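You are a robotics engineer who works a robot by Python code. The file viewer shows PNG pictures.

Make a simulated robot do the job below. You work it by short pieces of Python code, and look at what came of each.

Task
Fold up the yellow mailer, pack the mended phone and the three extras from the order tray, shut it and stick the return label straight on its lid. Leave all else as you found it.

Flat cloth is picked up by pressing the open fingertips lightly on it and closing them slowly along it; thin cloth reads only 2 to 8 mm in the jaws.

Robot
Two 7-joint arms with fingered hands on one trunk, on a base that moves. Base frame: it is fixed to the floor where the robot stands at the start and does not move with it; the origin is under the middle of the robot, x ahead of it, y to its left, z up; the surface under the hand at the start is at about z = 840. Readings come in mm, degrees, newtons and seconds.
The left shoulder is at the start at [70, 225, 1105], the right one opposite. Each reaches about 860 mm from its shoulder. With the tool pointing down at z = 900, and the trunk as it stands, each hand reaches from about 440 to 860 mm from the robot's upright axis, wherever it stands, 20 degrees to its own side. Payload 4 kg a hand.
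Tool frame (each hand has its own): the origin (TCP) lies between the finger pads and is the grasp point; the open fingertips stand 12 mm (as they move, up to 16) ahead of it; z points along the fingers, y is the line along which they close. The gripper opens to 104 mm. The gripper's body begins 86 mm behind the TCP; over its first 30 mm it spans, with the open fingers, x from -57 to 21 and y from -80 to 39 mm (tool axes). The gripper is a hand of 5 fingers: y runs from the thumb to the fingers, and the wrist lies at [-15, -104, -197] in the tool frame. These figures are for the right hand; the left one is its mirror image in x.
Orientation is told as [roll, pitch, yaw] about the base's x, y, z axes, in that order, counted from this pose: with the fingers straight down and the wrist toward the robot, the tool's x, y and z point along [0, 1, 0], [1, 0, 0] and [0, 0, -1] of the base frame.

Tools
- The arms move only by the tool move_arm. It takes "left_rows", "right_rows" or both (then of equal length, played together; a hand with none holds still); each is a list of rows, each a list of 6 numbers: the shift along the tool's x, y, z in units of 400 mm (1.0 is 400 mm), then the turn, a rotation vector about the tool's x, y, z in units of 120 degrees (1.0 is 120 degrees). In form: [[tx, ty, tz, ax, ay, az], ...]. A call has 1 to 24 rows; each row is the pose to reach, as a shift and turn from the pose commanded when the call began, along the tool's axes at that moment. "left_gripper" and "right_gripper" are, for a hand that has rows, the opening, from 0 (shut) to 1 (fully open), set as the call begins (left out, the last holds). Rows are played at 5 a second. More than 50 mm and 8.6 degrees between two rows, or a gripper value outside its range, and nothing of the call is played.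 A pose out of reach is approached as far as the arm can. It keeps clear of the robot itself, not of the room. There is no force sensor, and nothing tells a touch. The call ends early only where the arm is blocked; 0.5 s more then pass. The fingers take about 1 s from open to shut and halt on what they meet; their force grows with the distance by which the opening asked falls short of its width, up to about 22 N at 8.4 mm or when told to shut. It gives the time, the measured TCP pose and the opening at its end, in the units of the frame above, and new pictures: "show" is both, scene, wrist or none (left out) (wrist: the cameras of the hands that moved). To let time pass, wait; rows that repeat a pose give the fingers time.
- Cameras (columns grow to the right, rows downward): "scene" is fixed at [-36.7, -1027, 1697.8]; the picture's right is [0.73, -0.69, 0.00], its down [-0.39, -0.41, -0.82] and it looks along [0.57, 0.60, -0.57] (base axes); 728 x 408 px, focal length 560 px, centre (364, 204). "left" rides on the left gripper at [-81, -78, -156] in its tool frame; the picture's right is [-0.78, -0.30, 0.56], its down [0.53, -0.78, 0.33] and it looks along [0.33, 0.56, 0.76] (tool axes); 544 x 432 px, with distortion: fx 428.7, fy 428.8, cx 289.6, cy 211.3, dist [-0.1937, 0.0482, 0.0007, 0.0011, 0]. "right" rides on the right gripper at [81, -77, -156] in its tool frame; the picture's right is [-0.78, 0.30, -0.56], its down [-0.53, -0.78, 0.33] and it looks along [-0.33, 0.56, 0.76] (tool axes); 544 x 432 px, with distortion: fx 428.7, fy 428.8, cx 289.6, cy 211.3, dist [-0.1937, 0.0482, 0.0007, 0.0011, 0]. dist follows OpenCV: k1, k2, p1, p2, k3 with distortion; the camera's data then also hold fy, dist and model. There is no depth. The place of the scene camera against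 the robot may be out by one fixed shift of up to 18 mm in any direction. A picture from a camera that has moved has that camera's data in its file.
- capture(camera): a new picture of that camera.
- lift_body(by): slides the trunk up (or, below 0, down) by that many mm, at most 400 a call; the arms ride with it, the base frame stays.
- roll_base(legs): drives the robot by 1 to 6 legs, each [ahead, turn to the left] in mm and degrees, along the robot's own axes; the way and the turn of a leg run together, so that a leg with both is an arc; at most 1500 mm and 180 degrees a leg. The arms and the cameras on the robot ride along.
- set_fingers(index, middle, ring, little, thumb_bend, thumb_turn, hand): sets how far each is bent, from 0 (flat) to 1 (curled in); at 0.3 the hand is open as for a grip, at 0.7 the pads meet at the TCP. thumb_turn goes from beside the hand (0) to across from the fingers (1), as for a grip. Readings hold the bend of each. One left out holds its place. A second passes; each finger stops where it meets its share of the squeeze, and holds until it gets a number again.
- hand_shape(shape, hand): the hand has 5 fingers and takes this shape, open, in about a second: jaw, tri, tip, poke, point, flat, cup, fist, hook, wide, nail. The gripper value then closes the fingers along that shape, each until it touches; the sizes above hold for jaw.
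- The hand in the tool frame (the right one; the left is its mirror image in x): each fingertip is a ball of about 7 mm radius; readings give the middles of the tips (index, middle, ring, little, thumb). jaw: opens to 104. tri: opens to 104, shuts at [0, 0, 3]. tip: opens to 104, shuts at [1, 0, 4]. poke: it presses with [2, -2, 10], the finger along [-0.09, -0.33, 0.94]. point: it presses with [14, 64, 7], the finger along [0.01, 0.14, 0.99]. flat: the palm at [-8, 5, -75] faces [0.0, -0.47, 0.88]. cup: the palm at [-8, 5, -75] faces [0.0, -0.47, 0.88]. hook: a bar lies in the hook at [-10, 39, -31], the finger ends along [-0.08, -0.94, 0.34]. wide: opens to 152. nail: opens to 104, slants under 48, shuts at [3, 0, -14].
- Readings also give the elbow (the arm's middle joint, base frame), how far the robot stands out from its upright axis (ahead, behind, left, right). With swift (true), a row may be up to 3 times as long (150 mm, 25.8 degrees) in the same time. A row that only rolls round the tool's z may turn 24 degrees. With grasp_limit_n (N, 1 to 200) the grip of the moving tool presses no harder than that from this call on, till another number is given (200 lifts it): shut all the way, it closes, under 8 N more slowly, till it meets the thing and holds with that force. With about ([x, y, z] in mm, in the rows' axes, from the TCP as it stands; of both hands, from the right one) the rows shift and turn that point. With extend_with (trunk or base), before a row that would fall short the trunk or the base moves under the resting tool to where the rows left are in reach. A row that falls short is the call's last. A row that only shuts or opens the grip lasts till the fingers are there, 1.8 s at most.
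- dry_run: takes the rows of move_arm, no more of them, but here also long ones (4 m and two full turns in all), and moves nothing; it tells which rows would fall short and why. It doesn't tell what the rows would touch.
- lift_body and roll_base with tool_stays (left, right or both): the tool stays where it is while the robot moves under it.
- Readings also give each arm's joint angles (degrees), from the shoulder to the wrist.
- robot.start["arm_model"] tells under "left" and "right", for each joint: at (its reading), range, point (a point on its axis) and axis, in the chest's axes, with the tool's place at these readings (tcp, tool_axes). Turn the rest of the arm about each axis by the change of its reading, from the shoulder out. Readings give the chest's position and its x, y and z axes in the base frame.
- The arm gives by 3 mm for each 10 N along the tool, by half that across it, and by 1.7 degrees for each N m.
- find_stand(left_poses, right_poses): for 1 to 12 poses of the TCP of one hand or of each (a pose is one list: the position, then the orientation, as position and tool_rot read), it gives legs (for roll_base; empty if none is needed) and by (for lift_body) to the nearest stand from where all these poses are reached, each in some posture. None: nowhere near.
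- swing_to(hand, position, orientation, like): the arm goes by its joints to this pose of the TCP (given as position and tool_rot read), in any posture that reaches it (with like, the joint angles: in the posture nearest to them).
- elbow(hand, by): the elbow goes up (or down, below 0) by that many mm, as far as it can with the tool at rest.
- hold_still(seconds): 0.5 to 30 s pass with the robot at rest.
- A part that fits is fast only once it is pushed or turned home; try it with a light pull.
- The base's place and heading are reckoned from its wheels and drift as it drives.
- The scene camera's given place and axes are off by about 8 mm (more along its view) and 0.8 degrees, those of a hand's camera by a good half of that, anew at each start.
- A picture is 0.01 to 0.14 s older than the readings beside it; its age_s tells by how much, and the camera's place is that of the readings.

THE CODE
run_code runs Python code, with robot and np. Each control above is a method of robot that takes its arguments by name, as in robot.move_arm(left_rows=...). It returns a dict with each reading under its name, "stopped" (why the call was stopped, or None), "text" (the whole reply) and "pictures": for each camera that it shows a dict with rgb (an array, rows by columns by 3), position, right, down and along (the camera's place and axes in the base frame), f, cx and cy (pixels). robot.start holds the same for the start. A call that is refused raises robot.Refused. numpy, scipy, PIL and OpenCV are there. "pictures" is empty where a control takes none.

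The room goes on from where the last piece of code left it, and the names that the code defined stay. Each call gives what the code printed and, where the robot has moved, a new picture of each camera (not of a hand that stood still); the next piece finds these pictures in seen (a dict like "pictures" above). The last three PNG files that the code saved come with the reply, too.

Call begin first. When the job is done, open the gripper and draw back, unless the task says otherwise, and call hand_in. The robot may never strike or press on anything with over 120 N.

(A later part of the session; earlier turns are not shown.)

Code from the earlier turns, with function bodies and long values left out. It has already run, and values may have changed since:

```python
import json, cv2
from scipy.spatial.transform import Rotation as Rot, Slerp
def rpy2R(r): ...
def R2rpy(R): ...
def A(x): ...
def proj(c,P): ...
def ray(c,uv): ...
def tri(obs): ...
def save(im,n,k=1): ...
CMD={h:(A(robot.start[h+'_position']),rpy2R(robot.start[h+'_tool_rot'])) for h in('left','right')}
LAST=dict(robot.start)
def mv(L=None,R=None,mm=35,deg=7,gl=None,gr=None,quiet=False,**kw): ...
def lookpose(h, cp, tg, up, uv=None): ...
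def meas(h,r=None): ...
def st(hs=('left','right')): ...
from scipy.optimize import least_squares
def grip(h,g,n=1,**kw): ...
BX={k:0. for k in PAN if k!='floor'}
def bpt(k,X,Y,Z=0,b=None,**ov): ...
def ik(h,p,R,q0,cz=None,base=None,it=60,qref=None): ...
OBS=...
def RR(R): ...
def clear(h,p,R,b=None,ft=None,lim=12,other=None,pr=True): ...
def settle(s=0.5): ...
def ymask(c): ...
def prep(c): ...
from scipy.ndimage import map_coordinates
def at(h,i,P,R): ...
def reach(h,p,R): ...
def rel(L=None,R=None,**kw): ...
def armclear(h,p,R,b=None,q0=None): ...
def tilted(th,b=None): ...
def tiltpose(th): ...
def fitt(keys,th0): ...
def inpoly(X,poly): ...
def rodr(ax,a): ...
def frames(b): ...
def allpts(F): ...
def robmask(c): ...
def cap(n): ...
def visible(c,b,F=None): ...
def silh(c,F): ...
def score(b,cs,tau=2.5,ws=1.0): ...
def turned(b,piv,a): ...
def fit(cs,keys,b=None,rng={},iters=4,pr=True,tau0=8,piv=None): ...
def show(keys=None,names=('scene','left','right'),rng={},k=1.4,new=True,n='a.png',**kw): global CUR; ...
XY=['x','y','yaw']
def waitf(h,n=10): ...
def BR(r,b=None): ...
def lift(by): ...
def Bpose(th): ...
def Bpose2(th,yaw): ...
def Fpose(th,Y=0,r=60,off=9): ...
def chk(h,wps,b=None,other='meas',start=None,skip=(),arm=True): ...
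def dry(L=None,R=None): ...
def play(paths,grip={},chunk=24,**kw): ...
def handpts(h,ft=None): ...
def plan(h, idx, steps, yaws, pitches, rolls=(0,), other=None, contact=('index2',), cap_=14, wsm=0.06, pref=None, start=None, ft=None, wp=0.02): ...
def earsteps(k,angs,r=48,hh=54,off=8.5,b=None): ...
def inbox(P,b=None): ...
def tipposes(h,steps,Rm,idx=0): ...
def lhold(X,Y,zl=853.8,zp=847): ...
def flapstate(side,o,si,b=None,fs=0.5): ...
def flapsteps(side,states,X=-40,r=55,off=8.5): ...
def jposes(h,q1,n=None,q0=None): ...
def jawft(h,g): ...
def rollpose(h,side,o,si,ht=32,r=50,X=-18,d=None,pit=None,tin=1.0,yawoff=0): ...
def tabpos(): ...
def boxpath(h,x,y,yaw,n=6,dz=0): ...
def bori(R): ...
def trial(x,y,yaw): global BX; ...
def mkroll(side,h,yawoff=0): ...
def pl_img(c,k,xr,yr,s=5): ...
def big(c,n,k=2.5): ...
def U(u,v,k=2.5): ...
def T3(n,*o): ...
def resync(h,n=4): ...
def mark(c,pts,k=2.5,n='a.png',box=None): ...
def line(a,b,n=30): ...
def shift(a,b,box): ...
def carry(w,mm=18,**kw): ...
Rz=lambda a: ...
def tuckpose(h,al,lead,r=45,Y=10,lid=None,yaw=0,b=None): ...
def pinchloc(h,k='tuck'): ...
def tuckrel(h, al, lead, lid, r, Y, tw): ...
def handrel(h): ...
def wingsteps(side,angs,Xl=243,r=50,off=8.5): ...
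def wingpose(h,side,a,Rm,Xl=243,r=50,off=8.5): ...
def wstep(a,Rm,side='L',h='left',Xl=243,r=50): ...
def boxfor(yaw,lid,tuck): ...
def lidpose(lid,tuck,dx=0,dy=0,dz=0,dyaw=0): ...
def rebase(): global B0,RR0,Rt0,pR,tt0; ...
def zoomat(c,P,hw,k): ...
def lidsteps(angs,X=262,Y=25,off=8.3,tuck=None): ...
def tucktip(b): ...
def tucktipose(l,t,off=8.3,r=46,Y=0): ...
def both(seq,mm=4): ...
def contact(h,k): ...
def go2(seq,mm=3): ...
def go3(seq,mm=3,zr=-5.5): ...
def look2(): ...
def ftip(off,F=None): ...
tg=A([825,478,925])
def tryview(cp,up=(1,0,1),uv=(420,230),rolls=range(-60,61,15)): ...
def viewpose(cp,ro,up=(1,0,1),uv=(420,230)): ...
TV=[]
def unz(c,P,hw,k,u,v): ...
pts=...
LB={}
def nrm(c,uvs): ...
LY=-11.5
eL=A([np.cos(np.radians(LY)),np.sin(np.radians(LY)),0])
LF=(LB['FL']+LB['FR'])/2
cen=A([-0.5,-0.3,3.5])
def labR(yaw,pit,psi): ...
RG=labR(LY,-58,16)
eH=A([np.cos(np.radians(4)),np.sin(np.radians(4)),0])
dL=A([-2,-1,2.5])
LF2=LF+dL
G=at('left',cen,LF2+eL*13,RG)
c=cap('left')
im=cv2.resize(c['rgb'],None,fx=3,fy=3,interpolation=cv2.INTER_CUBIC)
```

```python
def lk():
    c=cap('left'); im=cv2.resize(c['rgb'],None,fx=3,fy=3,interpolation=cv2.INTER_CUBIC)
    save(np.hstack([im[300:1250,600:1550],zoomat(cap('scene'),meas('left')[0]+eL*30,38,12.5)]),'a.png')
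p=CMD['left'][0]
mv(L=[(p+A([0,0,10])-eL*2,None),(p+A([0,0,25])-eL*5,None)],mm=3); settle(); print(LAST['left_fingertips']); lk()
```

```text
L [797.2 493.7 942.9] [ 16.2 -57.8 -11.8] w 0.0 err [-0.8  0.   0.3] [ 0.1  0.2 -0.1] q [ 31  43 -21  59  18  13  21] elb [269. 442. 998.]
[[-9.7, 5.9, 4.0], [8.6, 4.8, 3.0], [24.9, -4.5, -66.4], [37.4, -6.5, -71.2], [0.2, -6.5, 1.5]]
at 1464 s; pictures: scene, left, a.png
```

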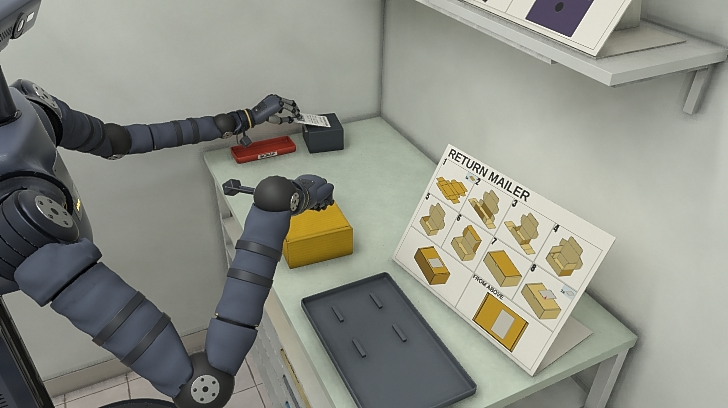

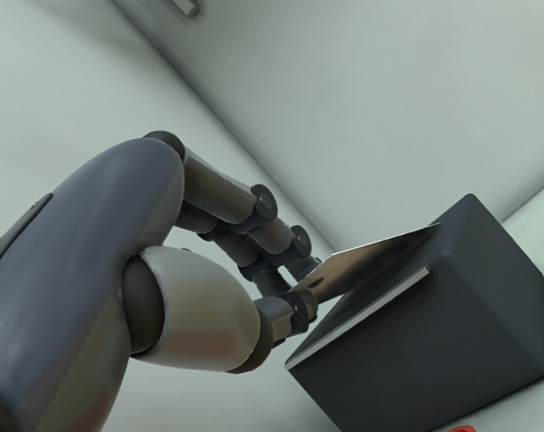

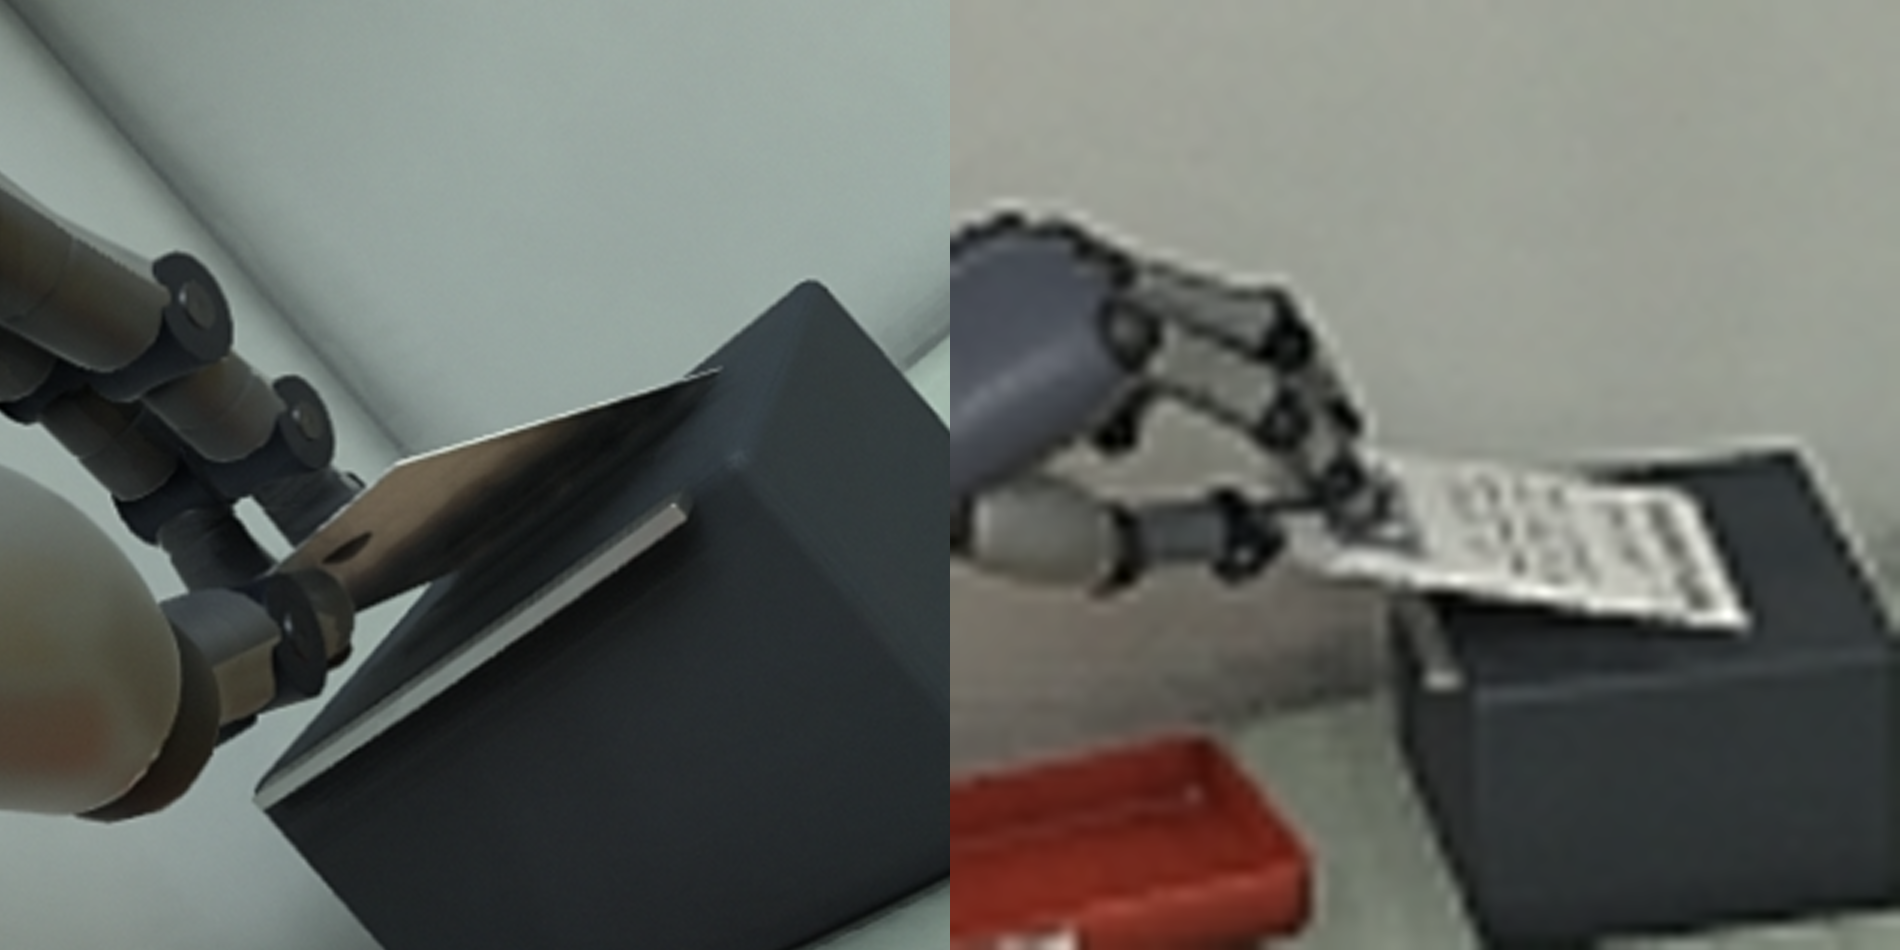

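```python
p=CMD['left'][0]
mv(L=[(p+A([0,0,30])-eL*8,None),(p+A([0,0,70])-eH*25,None)],mm=5); settle(); print(LAST['left_fingertips']); lk()
```

```text
L [ 774.3  491.5 1013.1] [ 16.1 -57.8 -11.8] w 0.0 err [ 1.2 -0.4  0.5] [ 0.1  0.2 -0.2] q [ 26  49 -15  75  20   1  22] elb [ 239.  473. 1014.]
[[-6.8, 4.9, 2.8], [8.6, 4.8, 3.0], [24.9, -4.5, -66.4], [37.4, -6.5, -71.2], [-0.6, -4.3, 2.9]]
at 1468 s; pictures: scene, left, a.png
```

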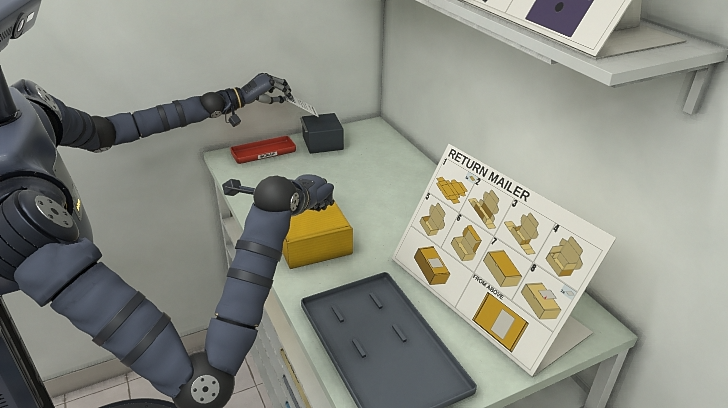

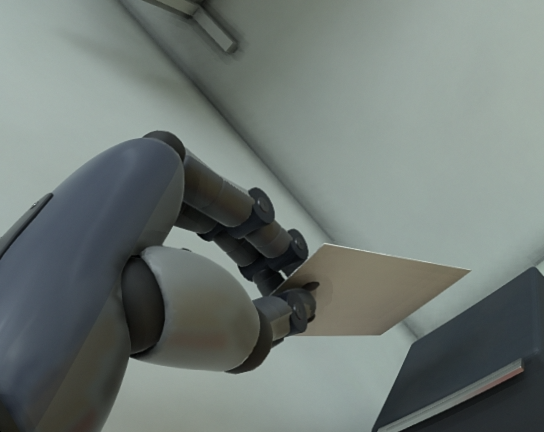

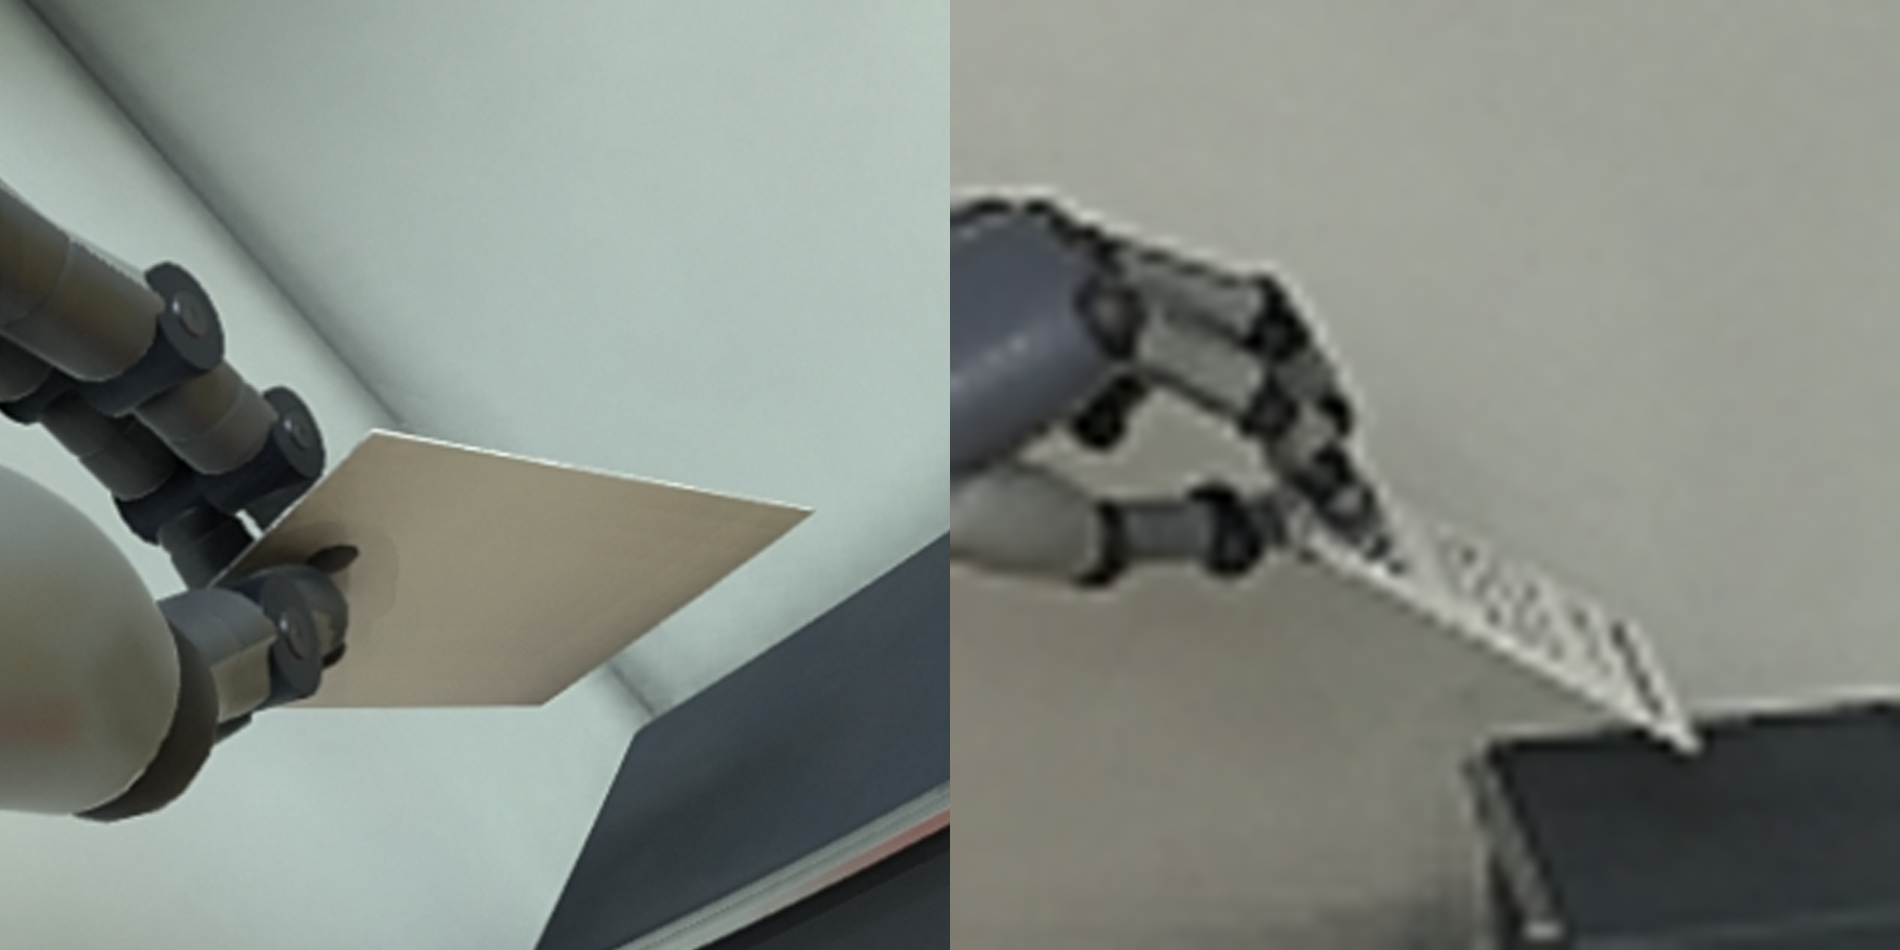

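```python
LC={'FR':A([-57.5,-38.3,0]),'FL':A([-57.5,38.3,0]),'BL':A([57.5,38.3,0]),'BR':A([57.5,-38.3,0])}
def labfit(obs,edges=(),x0=None,prior=None):
    # obs: (cam,corner,uv); edges: (cam,c1,c2,uv). returns world R,t
    def P(x,k): return Rot.from_rotvec(x[:3]).apply(LC[k])+x[3:]
    def res(x):
        o=[]
        for c,k,uv in obs: o+=list((proj(c,A([P(x,k)]))[0]-uv)*c.get('w',1))
        for c,k1,k2,uv in edges:
            n=np.cross(P(x,k1)-c['position'],P(x,k2)-c['position']); n/=np.linalg.norm(n); o.append(430*n@ray(c,uv)[0])
        if prior is not None: o.append(0.5*Rot.from_rotvec(x[:3]).as_matrix()[:,2]@(prior-x[3:]))
        return A(o)
    s=least_squares(res,x0); print('res',res(s.x).round(1)); return Rot.from_rotvec(s.x[:3]).as_matrix(),s.x[3:]
def lrep(R,t,b=True):
    Rb,tb=frames(BX)['floor']; Rr=Rb.T@R; e=Rot.from_matrix(Rr).as_euler('xyz',degrees=True)
    far=Rr[:,1]
    print('in box: roll,pitch,yaw',e.round(1),'far edge yaw',round(np.degrees(np.arctan2(-far[0],far[1])),1),{k:inbox(R@v+t).round(1) for k,v in LC.items()})
c=cap('left'); z3=lambda u,v:A([(600+u+.5)/3-.5,(300+v+.5)/3-.5])
p,R=meas('left'); R0l=Rz(LY)@rodr((0,1,0),np.radians(32)) if np.ndim(Rz(LY))==2 else None
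x0=np.r_[Rot.from_matrix(rodr((0,0,1),np.radians(LY))@rodr((0,1,0),np.radians(32))).as_rotvec(),p+eL*38-A([0,0,24])]
Rl_,tl_=labfit([(c,'FR',z3(374,430)),(c,'BR',z3(814,512)),(c,'BL',z3(543,704))],[(c,'FL','BL',z3(290,707)),(c,'FL','FR',z3(216,582))],x0,prior=p+R@cen)
LH=(R.T@Rl_,R.T@(tl_-p)); print(Rot.from_matrix(Rl_).as_euler('xyz',degrees=True),'pinch in label',Rl_.T@(p+R@cen-tl_))
def labpose(tilt,hz,X=0,Y=-20,yaw=0):
    # far edge at its final place, hz above the lid, label tilted about that edge
    Rb,tb=frames(BX)['floor']; Rw=Rb@rodr((0,0,1),np.radians(yaw))@rodr((0,1,0),np.radians(tilt)); far=tb+Rb@A([X+57.5,Y,LIDZ+hz]); t=far-Rw@A([57.5,0,0])
    Rh=Rw@LH[0].T; return (t-Rh@LH[1],Rh)
LIDZ=77.8
for tilt,hz in((32,45),(25,25),(20,0),(12,0)):
    g=labpose(tilt,hz); print(tilt,g[0].round(),R2rpy(g[1]).round()); clear('left',*g,lim=15,other=CMD['right'])
```

```text
res [ 0.1  0.3  0.6 -0.5 -0.5  0.4 -0.1  0.1 -1.4]
[ -2.   34.3 -13.4] pinch in label [-45.4  -2.7  -2.7]
32 [ 616.   41. 1020.] [ 20. -60.  -7.]
   l [ 616.4   40.7 1020. ] 
25 [611.  41. 988.] [ 20. -67.  -8.]
   l [610.5  41.2 988.4] 
20 [607.  41. 955.] [ 21. -72.  -9.]
   l [607.2  41.5 954.8] F/thumb0:7 tuck/thumb0:14 lid/thumb0:14
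12 [603.  42. 940.] [ 24. -80. -12.]
   l [603.5  41.8 940.4] F/thumb1:-7 lid/thumb1:-4 tuck/thumb1:-4
at 1468 s; pictures: none, as the robot has not moved
```

```python
OBS.pop('label',None)
wr=(A([640,-160,1020]),rpy2R([0,-15,45])); chk('right',[wr]); carry([wr],mm=20)
Hv=labpose(26,30)
w=[(A([700,400,1040]),CMD['left'][1]),(A([640,200,1050]),Hv[1]),(Hv[0]+A([0,0,40]),Hv[1]),Hv]
chk('left',w)
if dry(L=w):
    mv(L=w[:2],mm=18); print(LAST['left_fingertips']); mv(L=w[2:],mm=15); settle(); print(LAST['left_fingertips']); st()
    show(XY,n='b.png')
```

```text
chk r  ikerr 1 elbv -403 q [ 40  35 -21 107  62 -76  -9]
R [ 639.7 -161.4 1021.3] [  0.1 -15.2  44.9] w 0.0 err [-0.3 -1.4  1.3] [ 0.2 -0.1 -0.1] q [ 40  35 -21 106  62 -76  -9] elb [ 324. -404. 1007.]
chk l  ikerr 0 elbv 468 q [  -7  -16  -27  110 -102  -27   66]
dry: every row is in reach
L [ 640.7  199.9 1051.1] [ 19.8 -65.8  -7.6] w 0.3 err [ 0.7 -0.1  1.1] [-0.1  0.3 -0.2] q [  0  -6  -6 124 -34 -22  14] elb [151. 183. 877.]
[[-8.3, 4.9, 3.4], [10.0, 5.2, 2.4], [24.9, -4.5, -66.4], [37.4, -6.5, -71.2], [-0.6, -4.3, 2.9]]
L [611.7  39.9 996.7] [ 19.9 -65.9  -7.6] w 0.1 err [ 0.5 -1.3  1.6] [-0.1  0.2 -0.1] q [ 16  10 -53 110 -77 -64  66] elb [229. 269. 890.]
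[[-9.4, 4.1, 3.1], [9.2, 4.6, 2.6], [24.9, -4.5, -66.4], [37.4, -6.5, -71.2], [-0.6, -4.3, 2.9]]
L [611.7  40.1 996.9] [ 19.9 -65.9  -7.5] w 0.1 err [ 0.4 -1.1  1.8] [-0.1  0.2 -0. ] q [ 16  10 -53 110 -77 -64  66] elb [229. 269. 890.]
R [ 639.5 -161.4 1021.4] [  0.  -15.3  44.9] w 0.0 err [-0.5 -1.4  1.4] [ 0.2 -0.2 -0.1] q [ 40  35 -21 106  62 -76  -9] elb [ 323. -404. 1005.]
fit {'x': 652.5, 'y': 58.1, 'yaw': -4.7}
at 1480 s; pictures: scene, right, left, b.png
```

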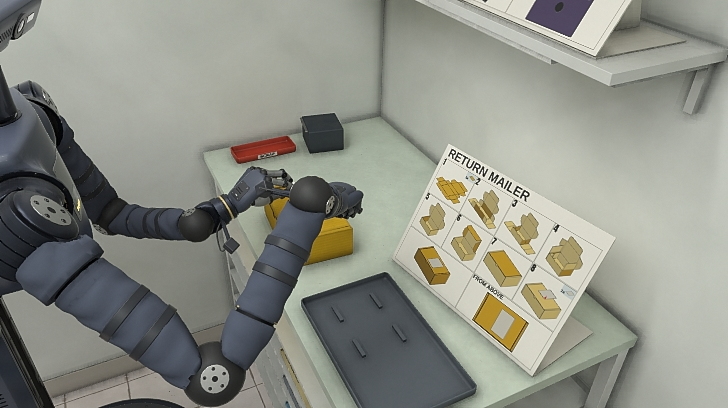

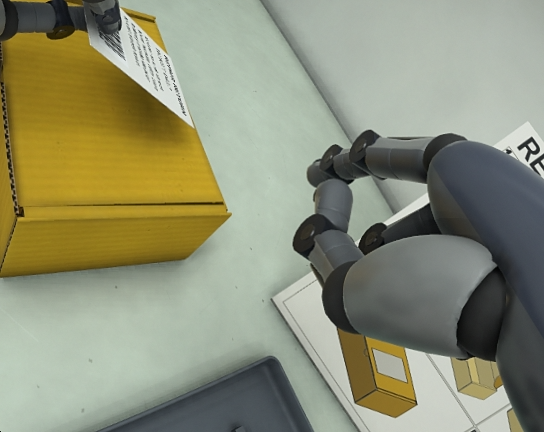

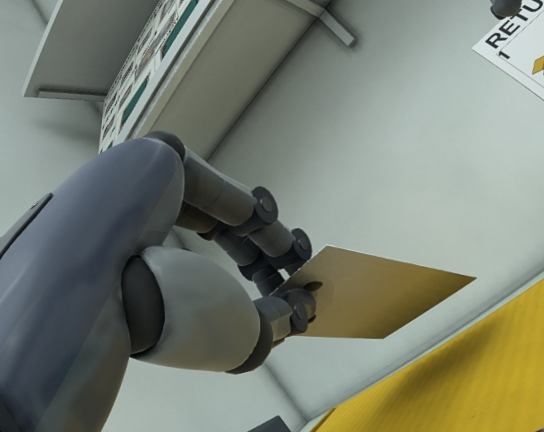

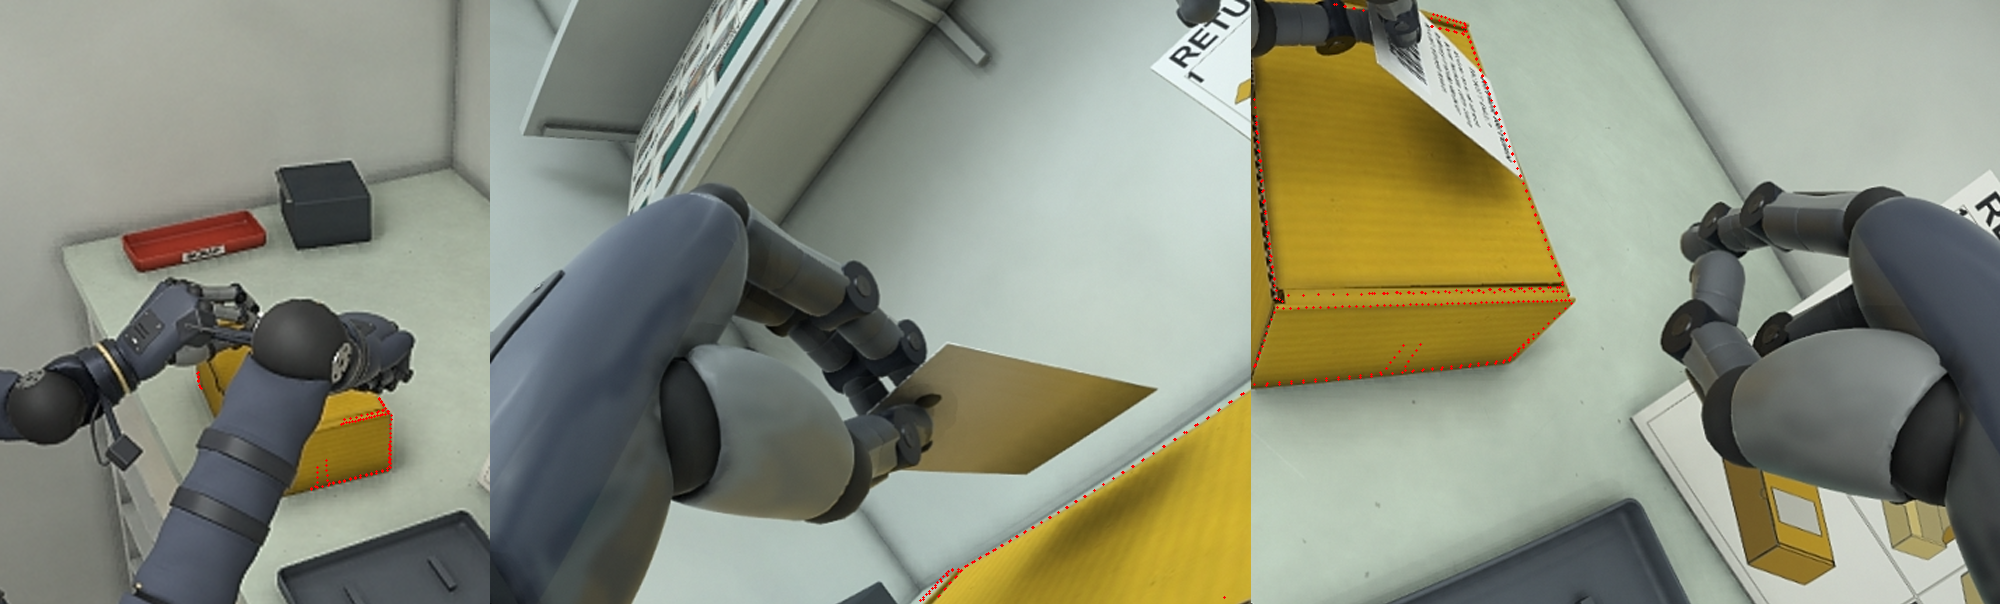

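```python
tgb=bpt('floor',5,-10,85)
def rview(cp,ro,uv=(160,225)):
    z=tgb-A(cp); z/=np.linalg.norm(z); return lookpose('right',cp,tgb,rodr(z,np.radians(ro))@A([0,1,.5]),uv)
for cp in ([650,-70,1200],[690,-100,1170]):
    for ro in range(-60,91,20):
        V=rview(cp,ro); q,e,el=ik('right',*V,LAST['right_joint angles']); res=clear('right',*V,lim=30,pr=False,other=CMD['left'])
        print(ro,V[0].round(),R2rpy(V[1]).round(),q.round().astype(int),round(e),el.round(),[(k,m,round(d)) for d,k,m in res[:2]])
```

```text
-60 [ 706.   31. 1048.] [ -6.   5. 117.] [ 88  -9 -48  20  81 -97 -90] 0 [ 455. -159. 1205.] []
-40 [ 714.   13. 1040.] [ 2.  2. 99.] [ 86  -6 -45  21  80 -94 -73] 0 [ 458. -175. 1196.] []
-20 [ 715.   -6. 1032.] [10.  2. 81.] [ 80   0 -41  32  77 -92 -51] 0 [ 459. -210. 1163.] []
0 [ 708.  -25. 1024.] [17.  4. 63.] [ 74   6 -38  45  73 -91 -28] 0 [ 452. -244. 1126.] []
20 [ 695.  -40. 1017.] [24.  8. 45.] [ 67  10 -34  58  68 -91  -5] 0 [ 438. -272. 1090.] []
40 [ 677.  -50. 1012.] [29. 14. 28.] [ 60  13 -30  71  62 -93  19] 1 [ 421. -290. 1058.] []
60 [ 656.  -54. 1010.] [32. 21. 11.] [ 54  14 -27  82  55 -97  42] 0 [ 404. -297. 1031.] []
80 [ 635.  -52. 1010.] [33. 29. -7.] [  50   13  -24   91   48 -104   64] 0 [ 391. -290. 1009.] []
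-60 [ 721.   24. 1028.] [ -3.  -6. 120.] [  90  -11  -45    2   86  -99 -104] 31 [ 452. -144. 1220.] []
-40 [ 729.    8. 1017.] [  7.  -7. 102.] [ 89  -9 -42   2  85 -96 -87] 33 [ 455. -159. 1211.] []
-20 [ 729.  -10. 1006.] [18. -5. 84.] [ 80  -1 -39  22  84 -93 -60] 30 [ 459. -208. 1159.] []
0 [723. -28. 996.] [27. -1. 67.] [ 86  -4 -35   2  80 -89 -53] 7 [ 460. -187. 1195.] []
20 [709. -43. 989.] [35.  7. 50.] [ 71   6 -32  35  76 -90 -19] 0 [ 448. -248. 1112.] []
40 [691. -54. 985.] [40. 16. 34.] [ 62  11 -29  53  70 -91   8] 0 [ 428. -278. 1068.] []
60 [671. -59. 985.] [43. 26. 18.] [ 56  13 -25  67  64 -94  33] 0 [ 408. -292. 1036.] []
80 [650. -57. 988.] [42. 37.  1.] [  51   13  -22   79   58 -100   57] 0 [ 393. -293. 1013.] [('iR', 'index2', 29), ('sR', 'index2', 29)]
at 1480 s; pictures: none, as the robot has not moved
```

```python
V=rview([650,-70,1200],40); chk('right',[V])
if dry(R=[V]):
    mv(R=V,mm=20); settle(); cr=cap('right'); cl=cap('left')
    save(np.hstack([cv2.resize(cr['rgb'][:,:320],None,fx=3.5,fy=3.5,interpolation=cv2.INTER_CUBIC)[:1400],np.pad(cv2.resize(cl['rgb'][150:432,250:500],None,fx=3.5,fy=3.5,interpolation=cv2.INTER_CUBIC),((0,1400-987),(0,0),(0,0)))]),'a.png')
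```

```text
chk r  ikerr 0 elbv -289 q [ 60  13 -30  71  62 -93  19]
dry: every row is in reach
R [ 676.1  -49.7 1010.6] [29.3 14.4 28. ] w 0.0 err [-1.2  0.8 -1.4] [-0.1  0.5 -0. ] q [ 60  13 -30  70  62 -93  19] elb [ 422. -287. 1054.]
at 1482 s; pictures: scene, right, a.png
```

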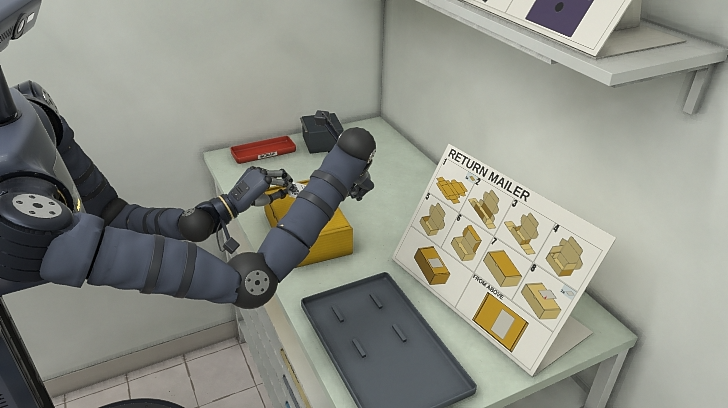

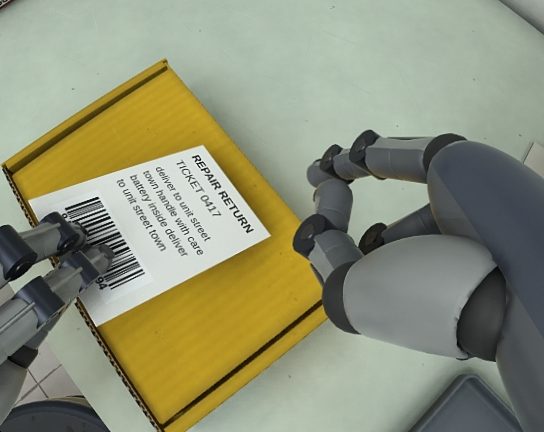

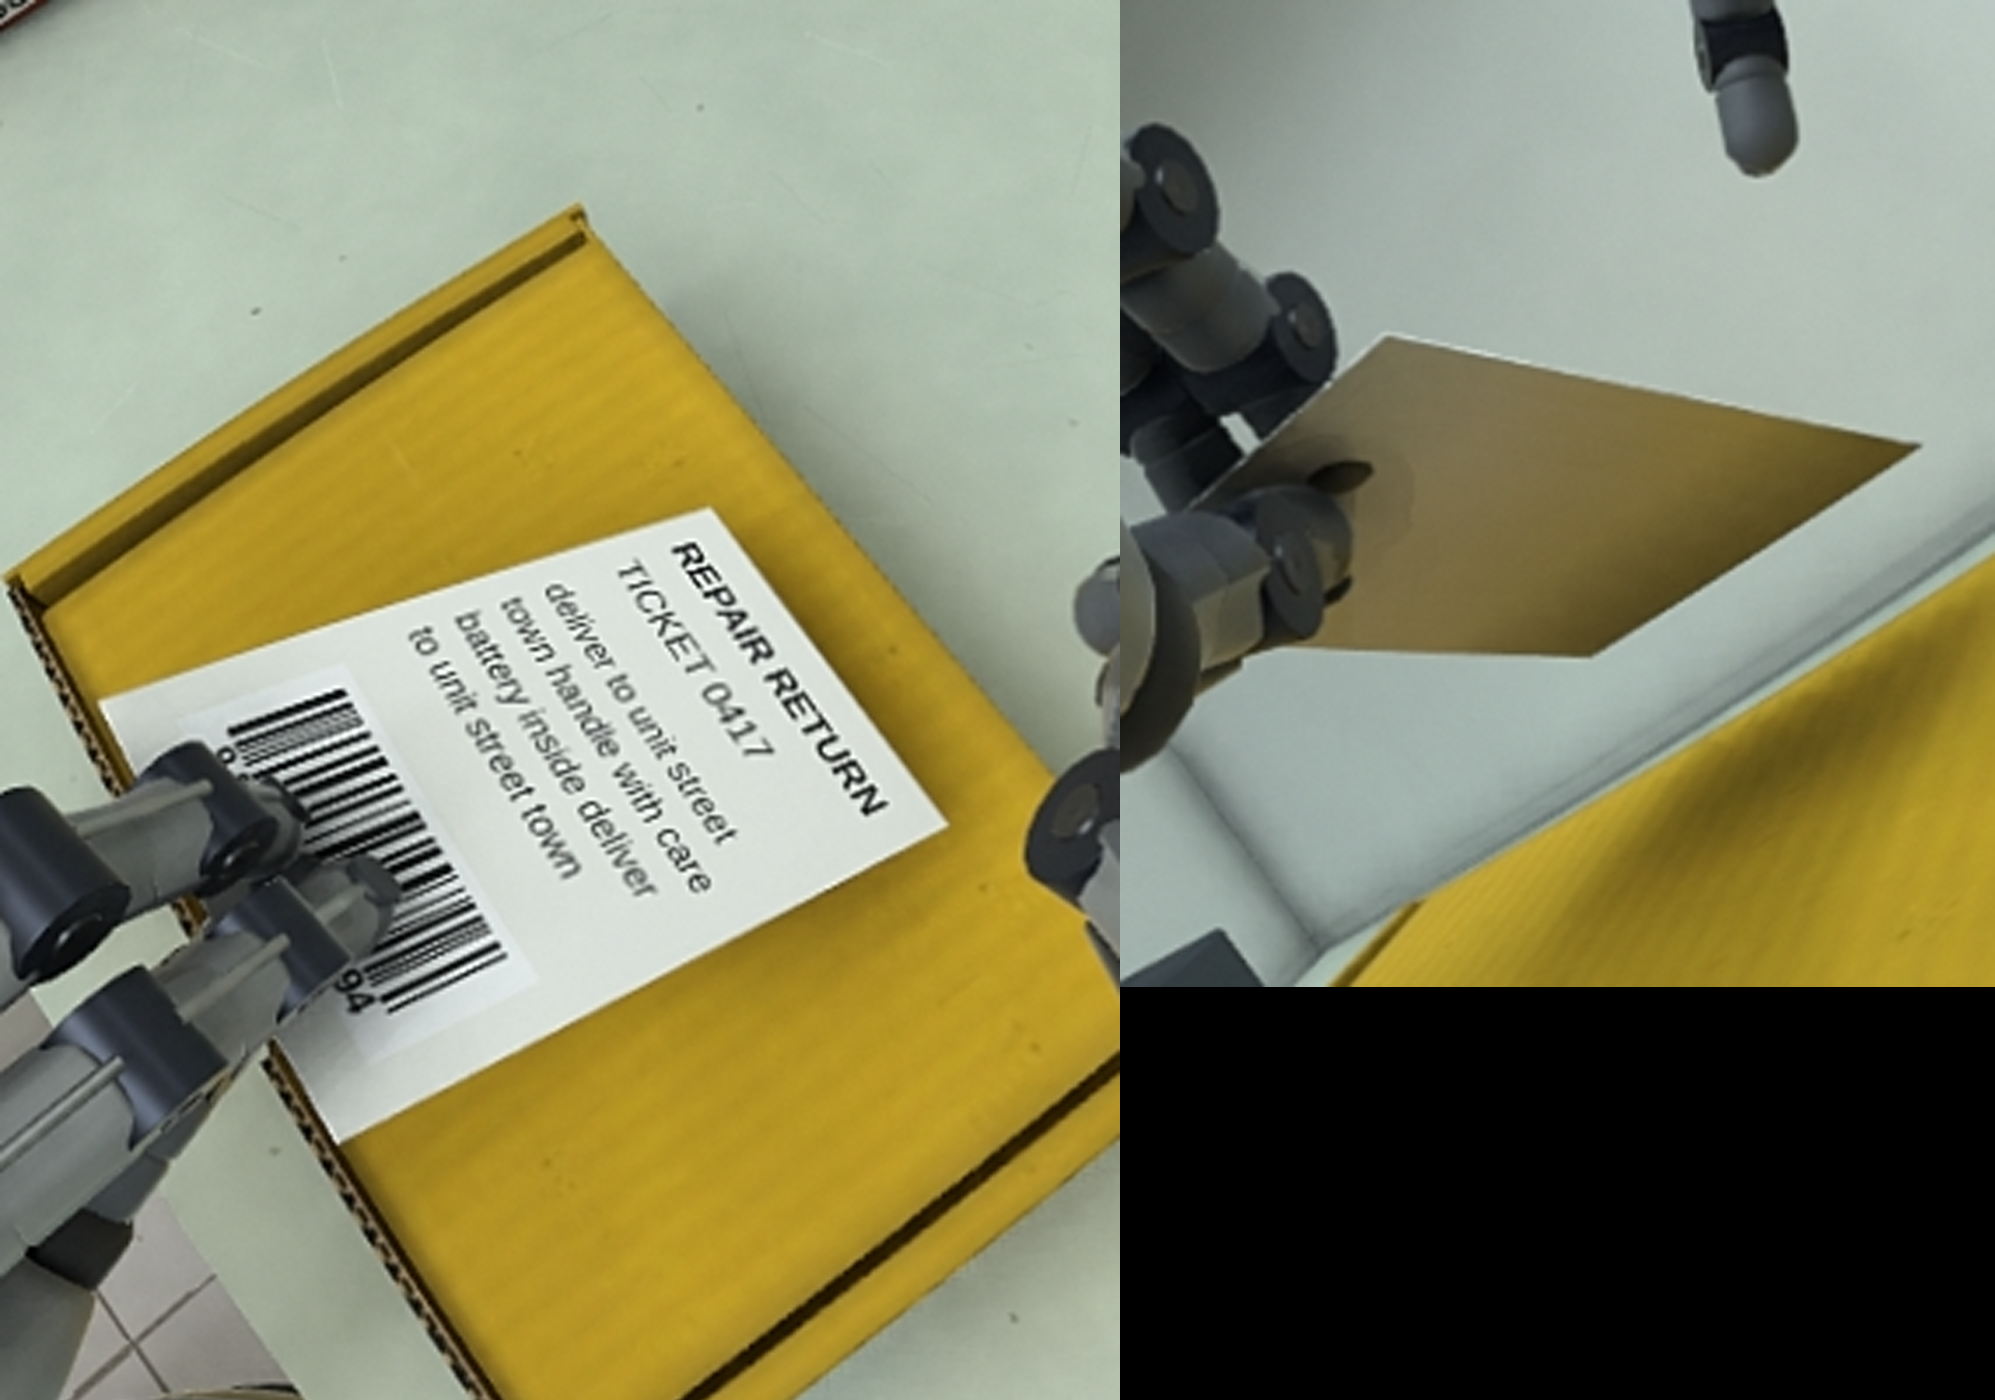

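```python
zr=lambda u,v:A([(u+.5)/3.5-.5,(v+.5)/3.5-.5]); zl=lambda u,v:A([250+(u+.5)/3.5-.5,150+(v+.5)/3.5-.5])
BX.update(fit([cr],XY))
p,R=meas('left'); x0=np.r_[Rot.from_matrix(R@LH[0]).as_rotvec(),p+R@LH[1]]
oR_=[(cr,'BL',zr(711,506)),(cr,'BR',zr(948,824)),(cr,'FR',zr(341,1142)),(cr,'FL',zr(99,700))]; oL_=[(cl,'FR',zl(268,335)),(cl,'BR',zl(803,444)),(cl,'BL',zl(472,657))]
Ra,ta=labfit(oR_,x0=x0); lrep(Ra,ta)
Rb_,tb_=labfit(oR_+oL_,x0=x0); lrep(Rb_,tb_)
lrep(R@LH[0],p+R@LH[1])
def lidview(c,s=5):
    # top view of the lid plane in box axes: up = +X, left = +Y
    X,Y=np.meshgrid(100-np.arange(200*s)/s,135-np.arange(270*s)/s,indexing='ij'); Rb,tb=frames(BX)['floor']
    P=tb+np.stack([X.ravel(),Y.ravel(),np.full(X.size,LIDZ)],1)@Rb.T; uv=proj(c,P).astype(np.float32)
    o=cv2.remap(c['rgb'],uv[:,0].reshape(X.shape),uv[:,1].reshape(X.shape),cv2.INTER_CUBIC)
    f=lambda x,y:(int((135-y)*s),int((100-x)*s))
    cv2.rectangle(o,f(57.5,18.3),f(-57.5,-58.3),(255,0,255),1); cv2.rectangle(o,f(77,108),f(-72.5,-108),(0,0,255),1); return o
save(lidview(cr),'a.png')
```

```text
fit {'x': 653.5, 'y': 61.4, 'yaw': -5.0}
res [-0.1 -0.   0.1 -0.  -0.1  0.1  0.1 -0.1]
in box: roll,pitch,yaw [ 2.6 28.8 -0.2] far edge yaw -1.5 {'FR': array([-50.5, -59.8, 155.8]), 'FL': array([-48.5,  16.8, 158.8]), 'BL': array([ 52.2,  16.3, 103.4]), 'BR': array([ 50.2, -60.2, 100.4])}
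res [ 1.   0.   1.5  0.1  0.5  0.7  0.7  0.4 -1.4  0.  -0.4  1.1 -1.3  0.4]
in box: roll,pitch,yaw [ 2.3 28.5 -0.4] far edge yaw -1.5 {'FR': array([-50.4, -60.3, 156.2]), 'FL': array([-48.3,  16.2, 159. ]), 'BL': array([ 52.7,  15.5, 104.1]), 'BR': array([ 50.7, -61. , 101.3])}
in box: roll,pitch,yaw [-0.1 26.2  0.2] far edge yaw 0.2 {'FR': array([-46.1, -59.9, 160.2]), 'FL': array([-46.4,  16.7, 160. ]), 'BL': array([ 56.8,  17. , 109.3]), 'BR': array([ 57.1, -59.6, 109.4])}
at 1482 s; pictures: a.png
```

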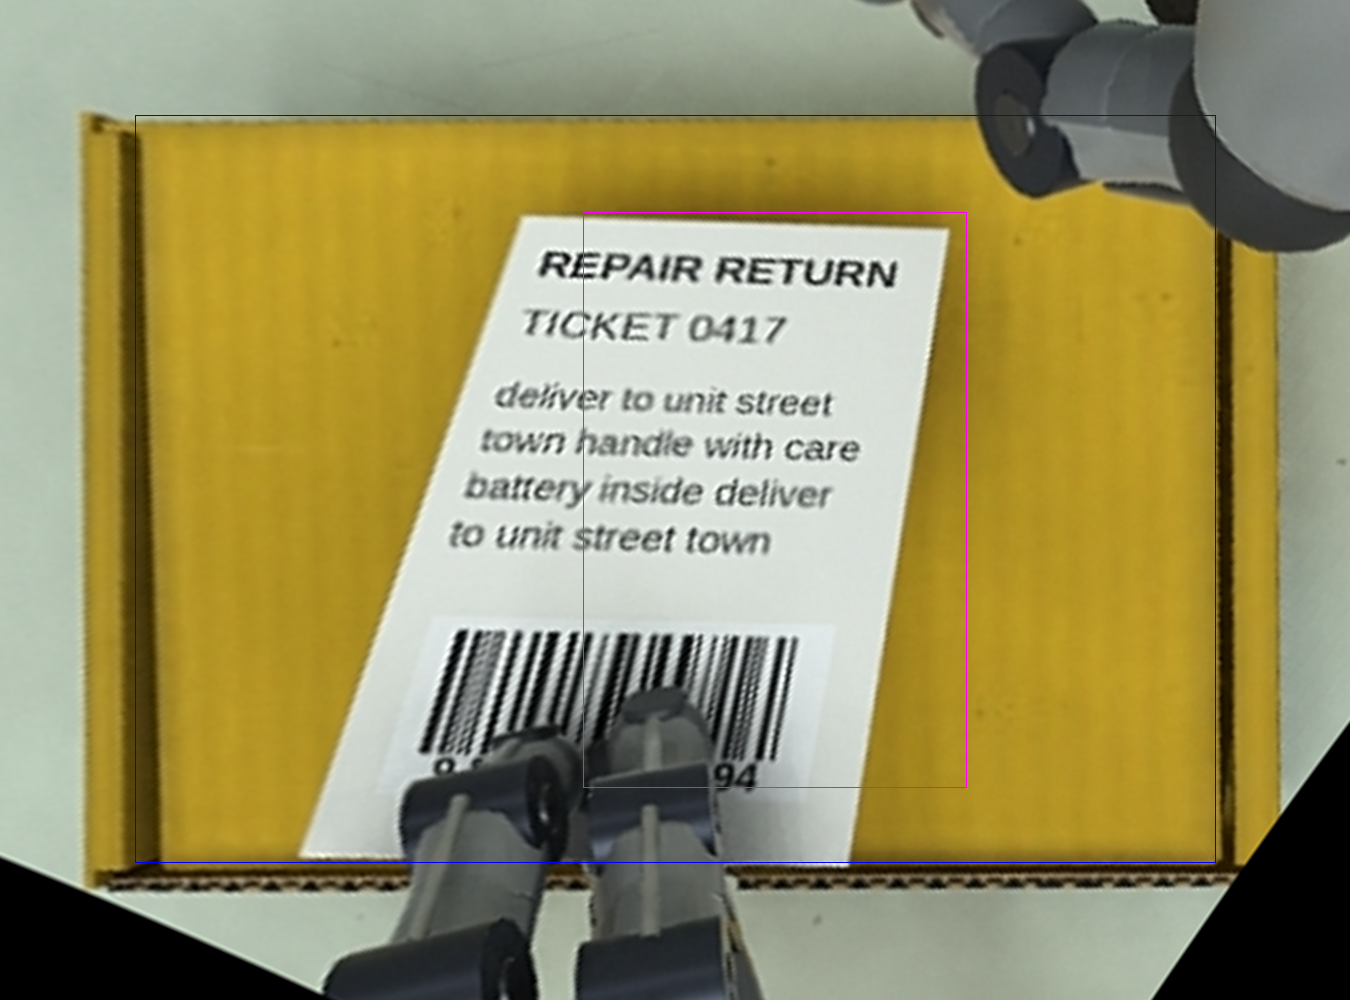

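```python
def setLH(Rw,tw):
    global LH
    p,R=CMD['left']; LH=(R.T@Rw,R.T@(tw-p))
setLH(Rb_,tb_)
def autoquad(c,Rw,tw,sr=9):
    # refine the four label edges in a picture by the white/yellow step; returns edge observations
    blue=cv2.GaussianBlur(c['rgb'][:,:,2].astype(np.float32),(0,0),.7); E=[]
    for k1,k2,ss in(('BL','BR',np.linspace(.08,.92,8)),('BR','FR',np.linspace(.05,.9,8)),('BL','FL',np.linspace(.05,.9,8)),('FL','FR',(.05,.1,.9,.95))):
        a,b=Rw@LC[k1]+tw,Rw@LC[k2]+tw; cu=proj(c,A([tw]))[0]
        for s in ss:
            u,u2=proj(c,A([a+(b-a)*s,a+(b-a)*(s+.02)])); d=(u2-u)/np.linalg.norm(u2-u); n=A([-d[1],d[0]]); n*=np.sign(n@(u-cu))
            ts=np.arange(-sr,sr,.1); Q=u+ts[:,None]*n; v=map_coordinates(blue,[Q[:,1],Q[:,0]],order=1,mode='nearest'); g=-(v[10:]-v[:-10]); i=g.argmax()
            if g[i]>35 and v[max(0,i-12)]>130: E.append((c,k1,k2,Q[i+5]))
    return E
def labmeas(Rw=None,tw=None):
    global cr
    cr=cap('right')
    if Rw is None: p,R=CMD['left']; Rw,tw=R@LH[0],p+R@LH[1]
    for sr in (10,4):
        E=autoquad(cr,Rw,tw,sr); Rw,tw=labfit([],E,np.r_[Rot.from_matrix(Rw).as_rotvec(),tw])
    lrep(Rw,tw); o=lidview(cr); save(np.hstack([o,np.pad(cv2.resize(cap('left')['rgb'][150:432,250:510],None,fx=2.5,fy=2.5,interpolation=cv2.INTER_CUBIC),((0,1000-705),(0,0),(0,0)))]),'a.png'); return Rw,tw
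g=labpose(21,6,X=1,yaw=.3); clear('left',*g,lim=15,other=CMD['right'])
mv(L=g,mm=6,deg=3); settle(); Rw,tw=labmeas()
```

```text
l [612.6  42.6 963.9] F/thumb0:12
L [612.7  41.  965.7] [ 13.9 -73.2  -0.1] w 0.1 err [ 0.2 -1.6  1.8] [0.1 0.4 0.1] q [ 16  11 -57 100 -90 -68  84] elb [227. 270. 890.]
res [ 0.1 -0.1  0.1 -0.1 -0.1  0.   0.1 -0.  -0.1  0.1 -0.  -0.1 -0.1  0.   0.2  0.1  0.2  0.2 -0.3  0.2 -0.2 -0.  -0.3  0.3  0.1 -0.   0.  -0.1]
res [-0.   0.1  0.   0.1 -0.1  0.1 -0.2  0.1 -0.2  0.   0.   0.  -0.2 -0.2  0.2  0.1  0.1 -0.   0.1 -0.   0.2 -0.   0.1 -0.3  0.1 -0.  -0.1  0.1]
in box: roll,pitch,yaw [-0.1 21.2  0.5] far edge yaw 0.5 {'FR': array([-48.8, -58.8, 125.5]), 'FL': array([-49.5,  17.8, 125.4]), 'BL': array([57.7, 18.8, 83.9]), 'BR': array([ 58.4, -57.8,  84. ])}
at 1485 s; pictures: scene, left, a.png
```

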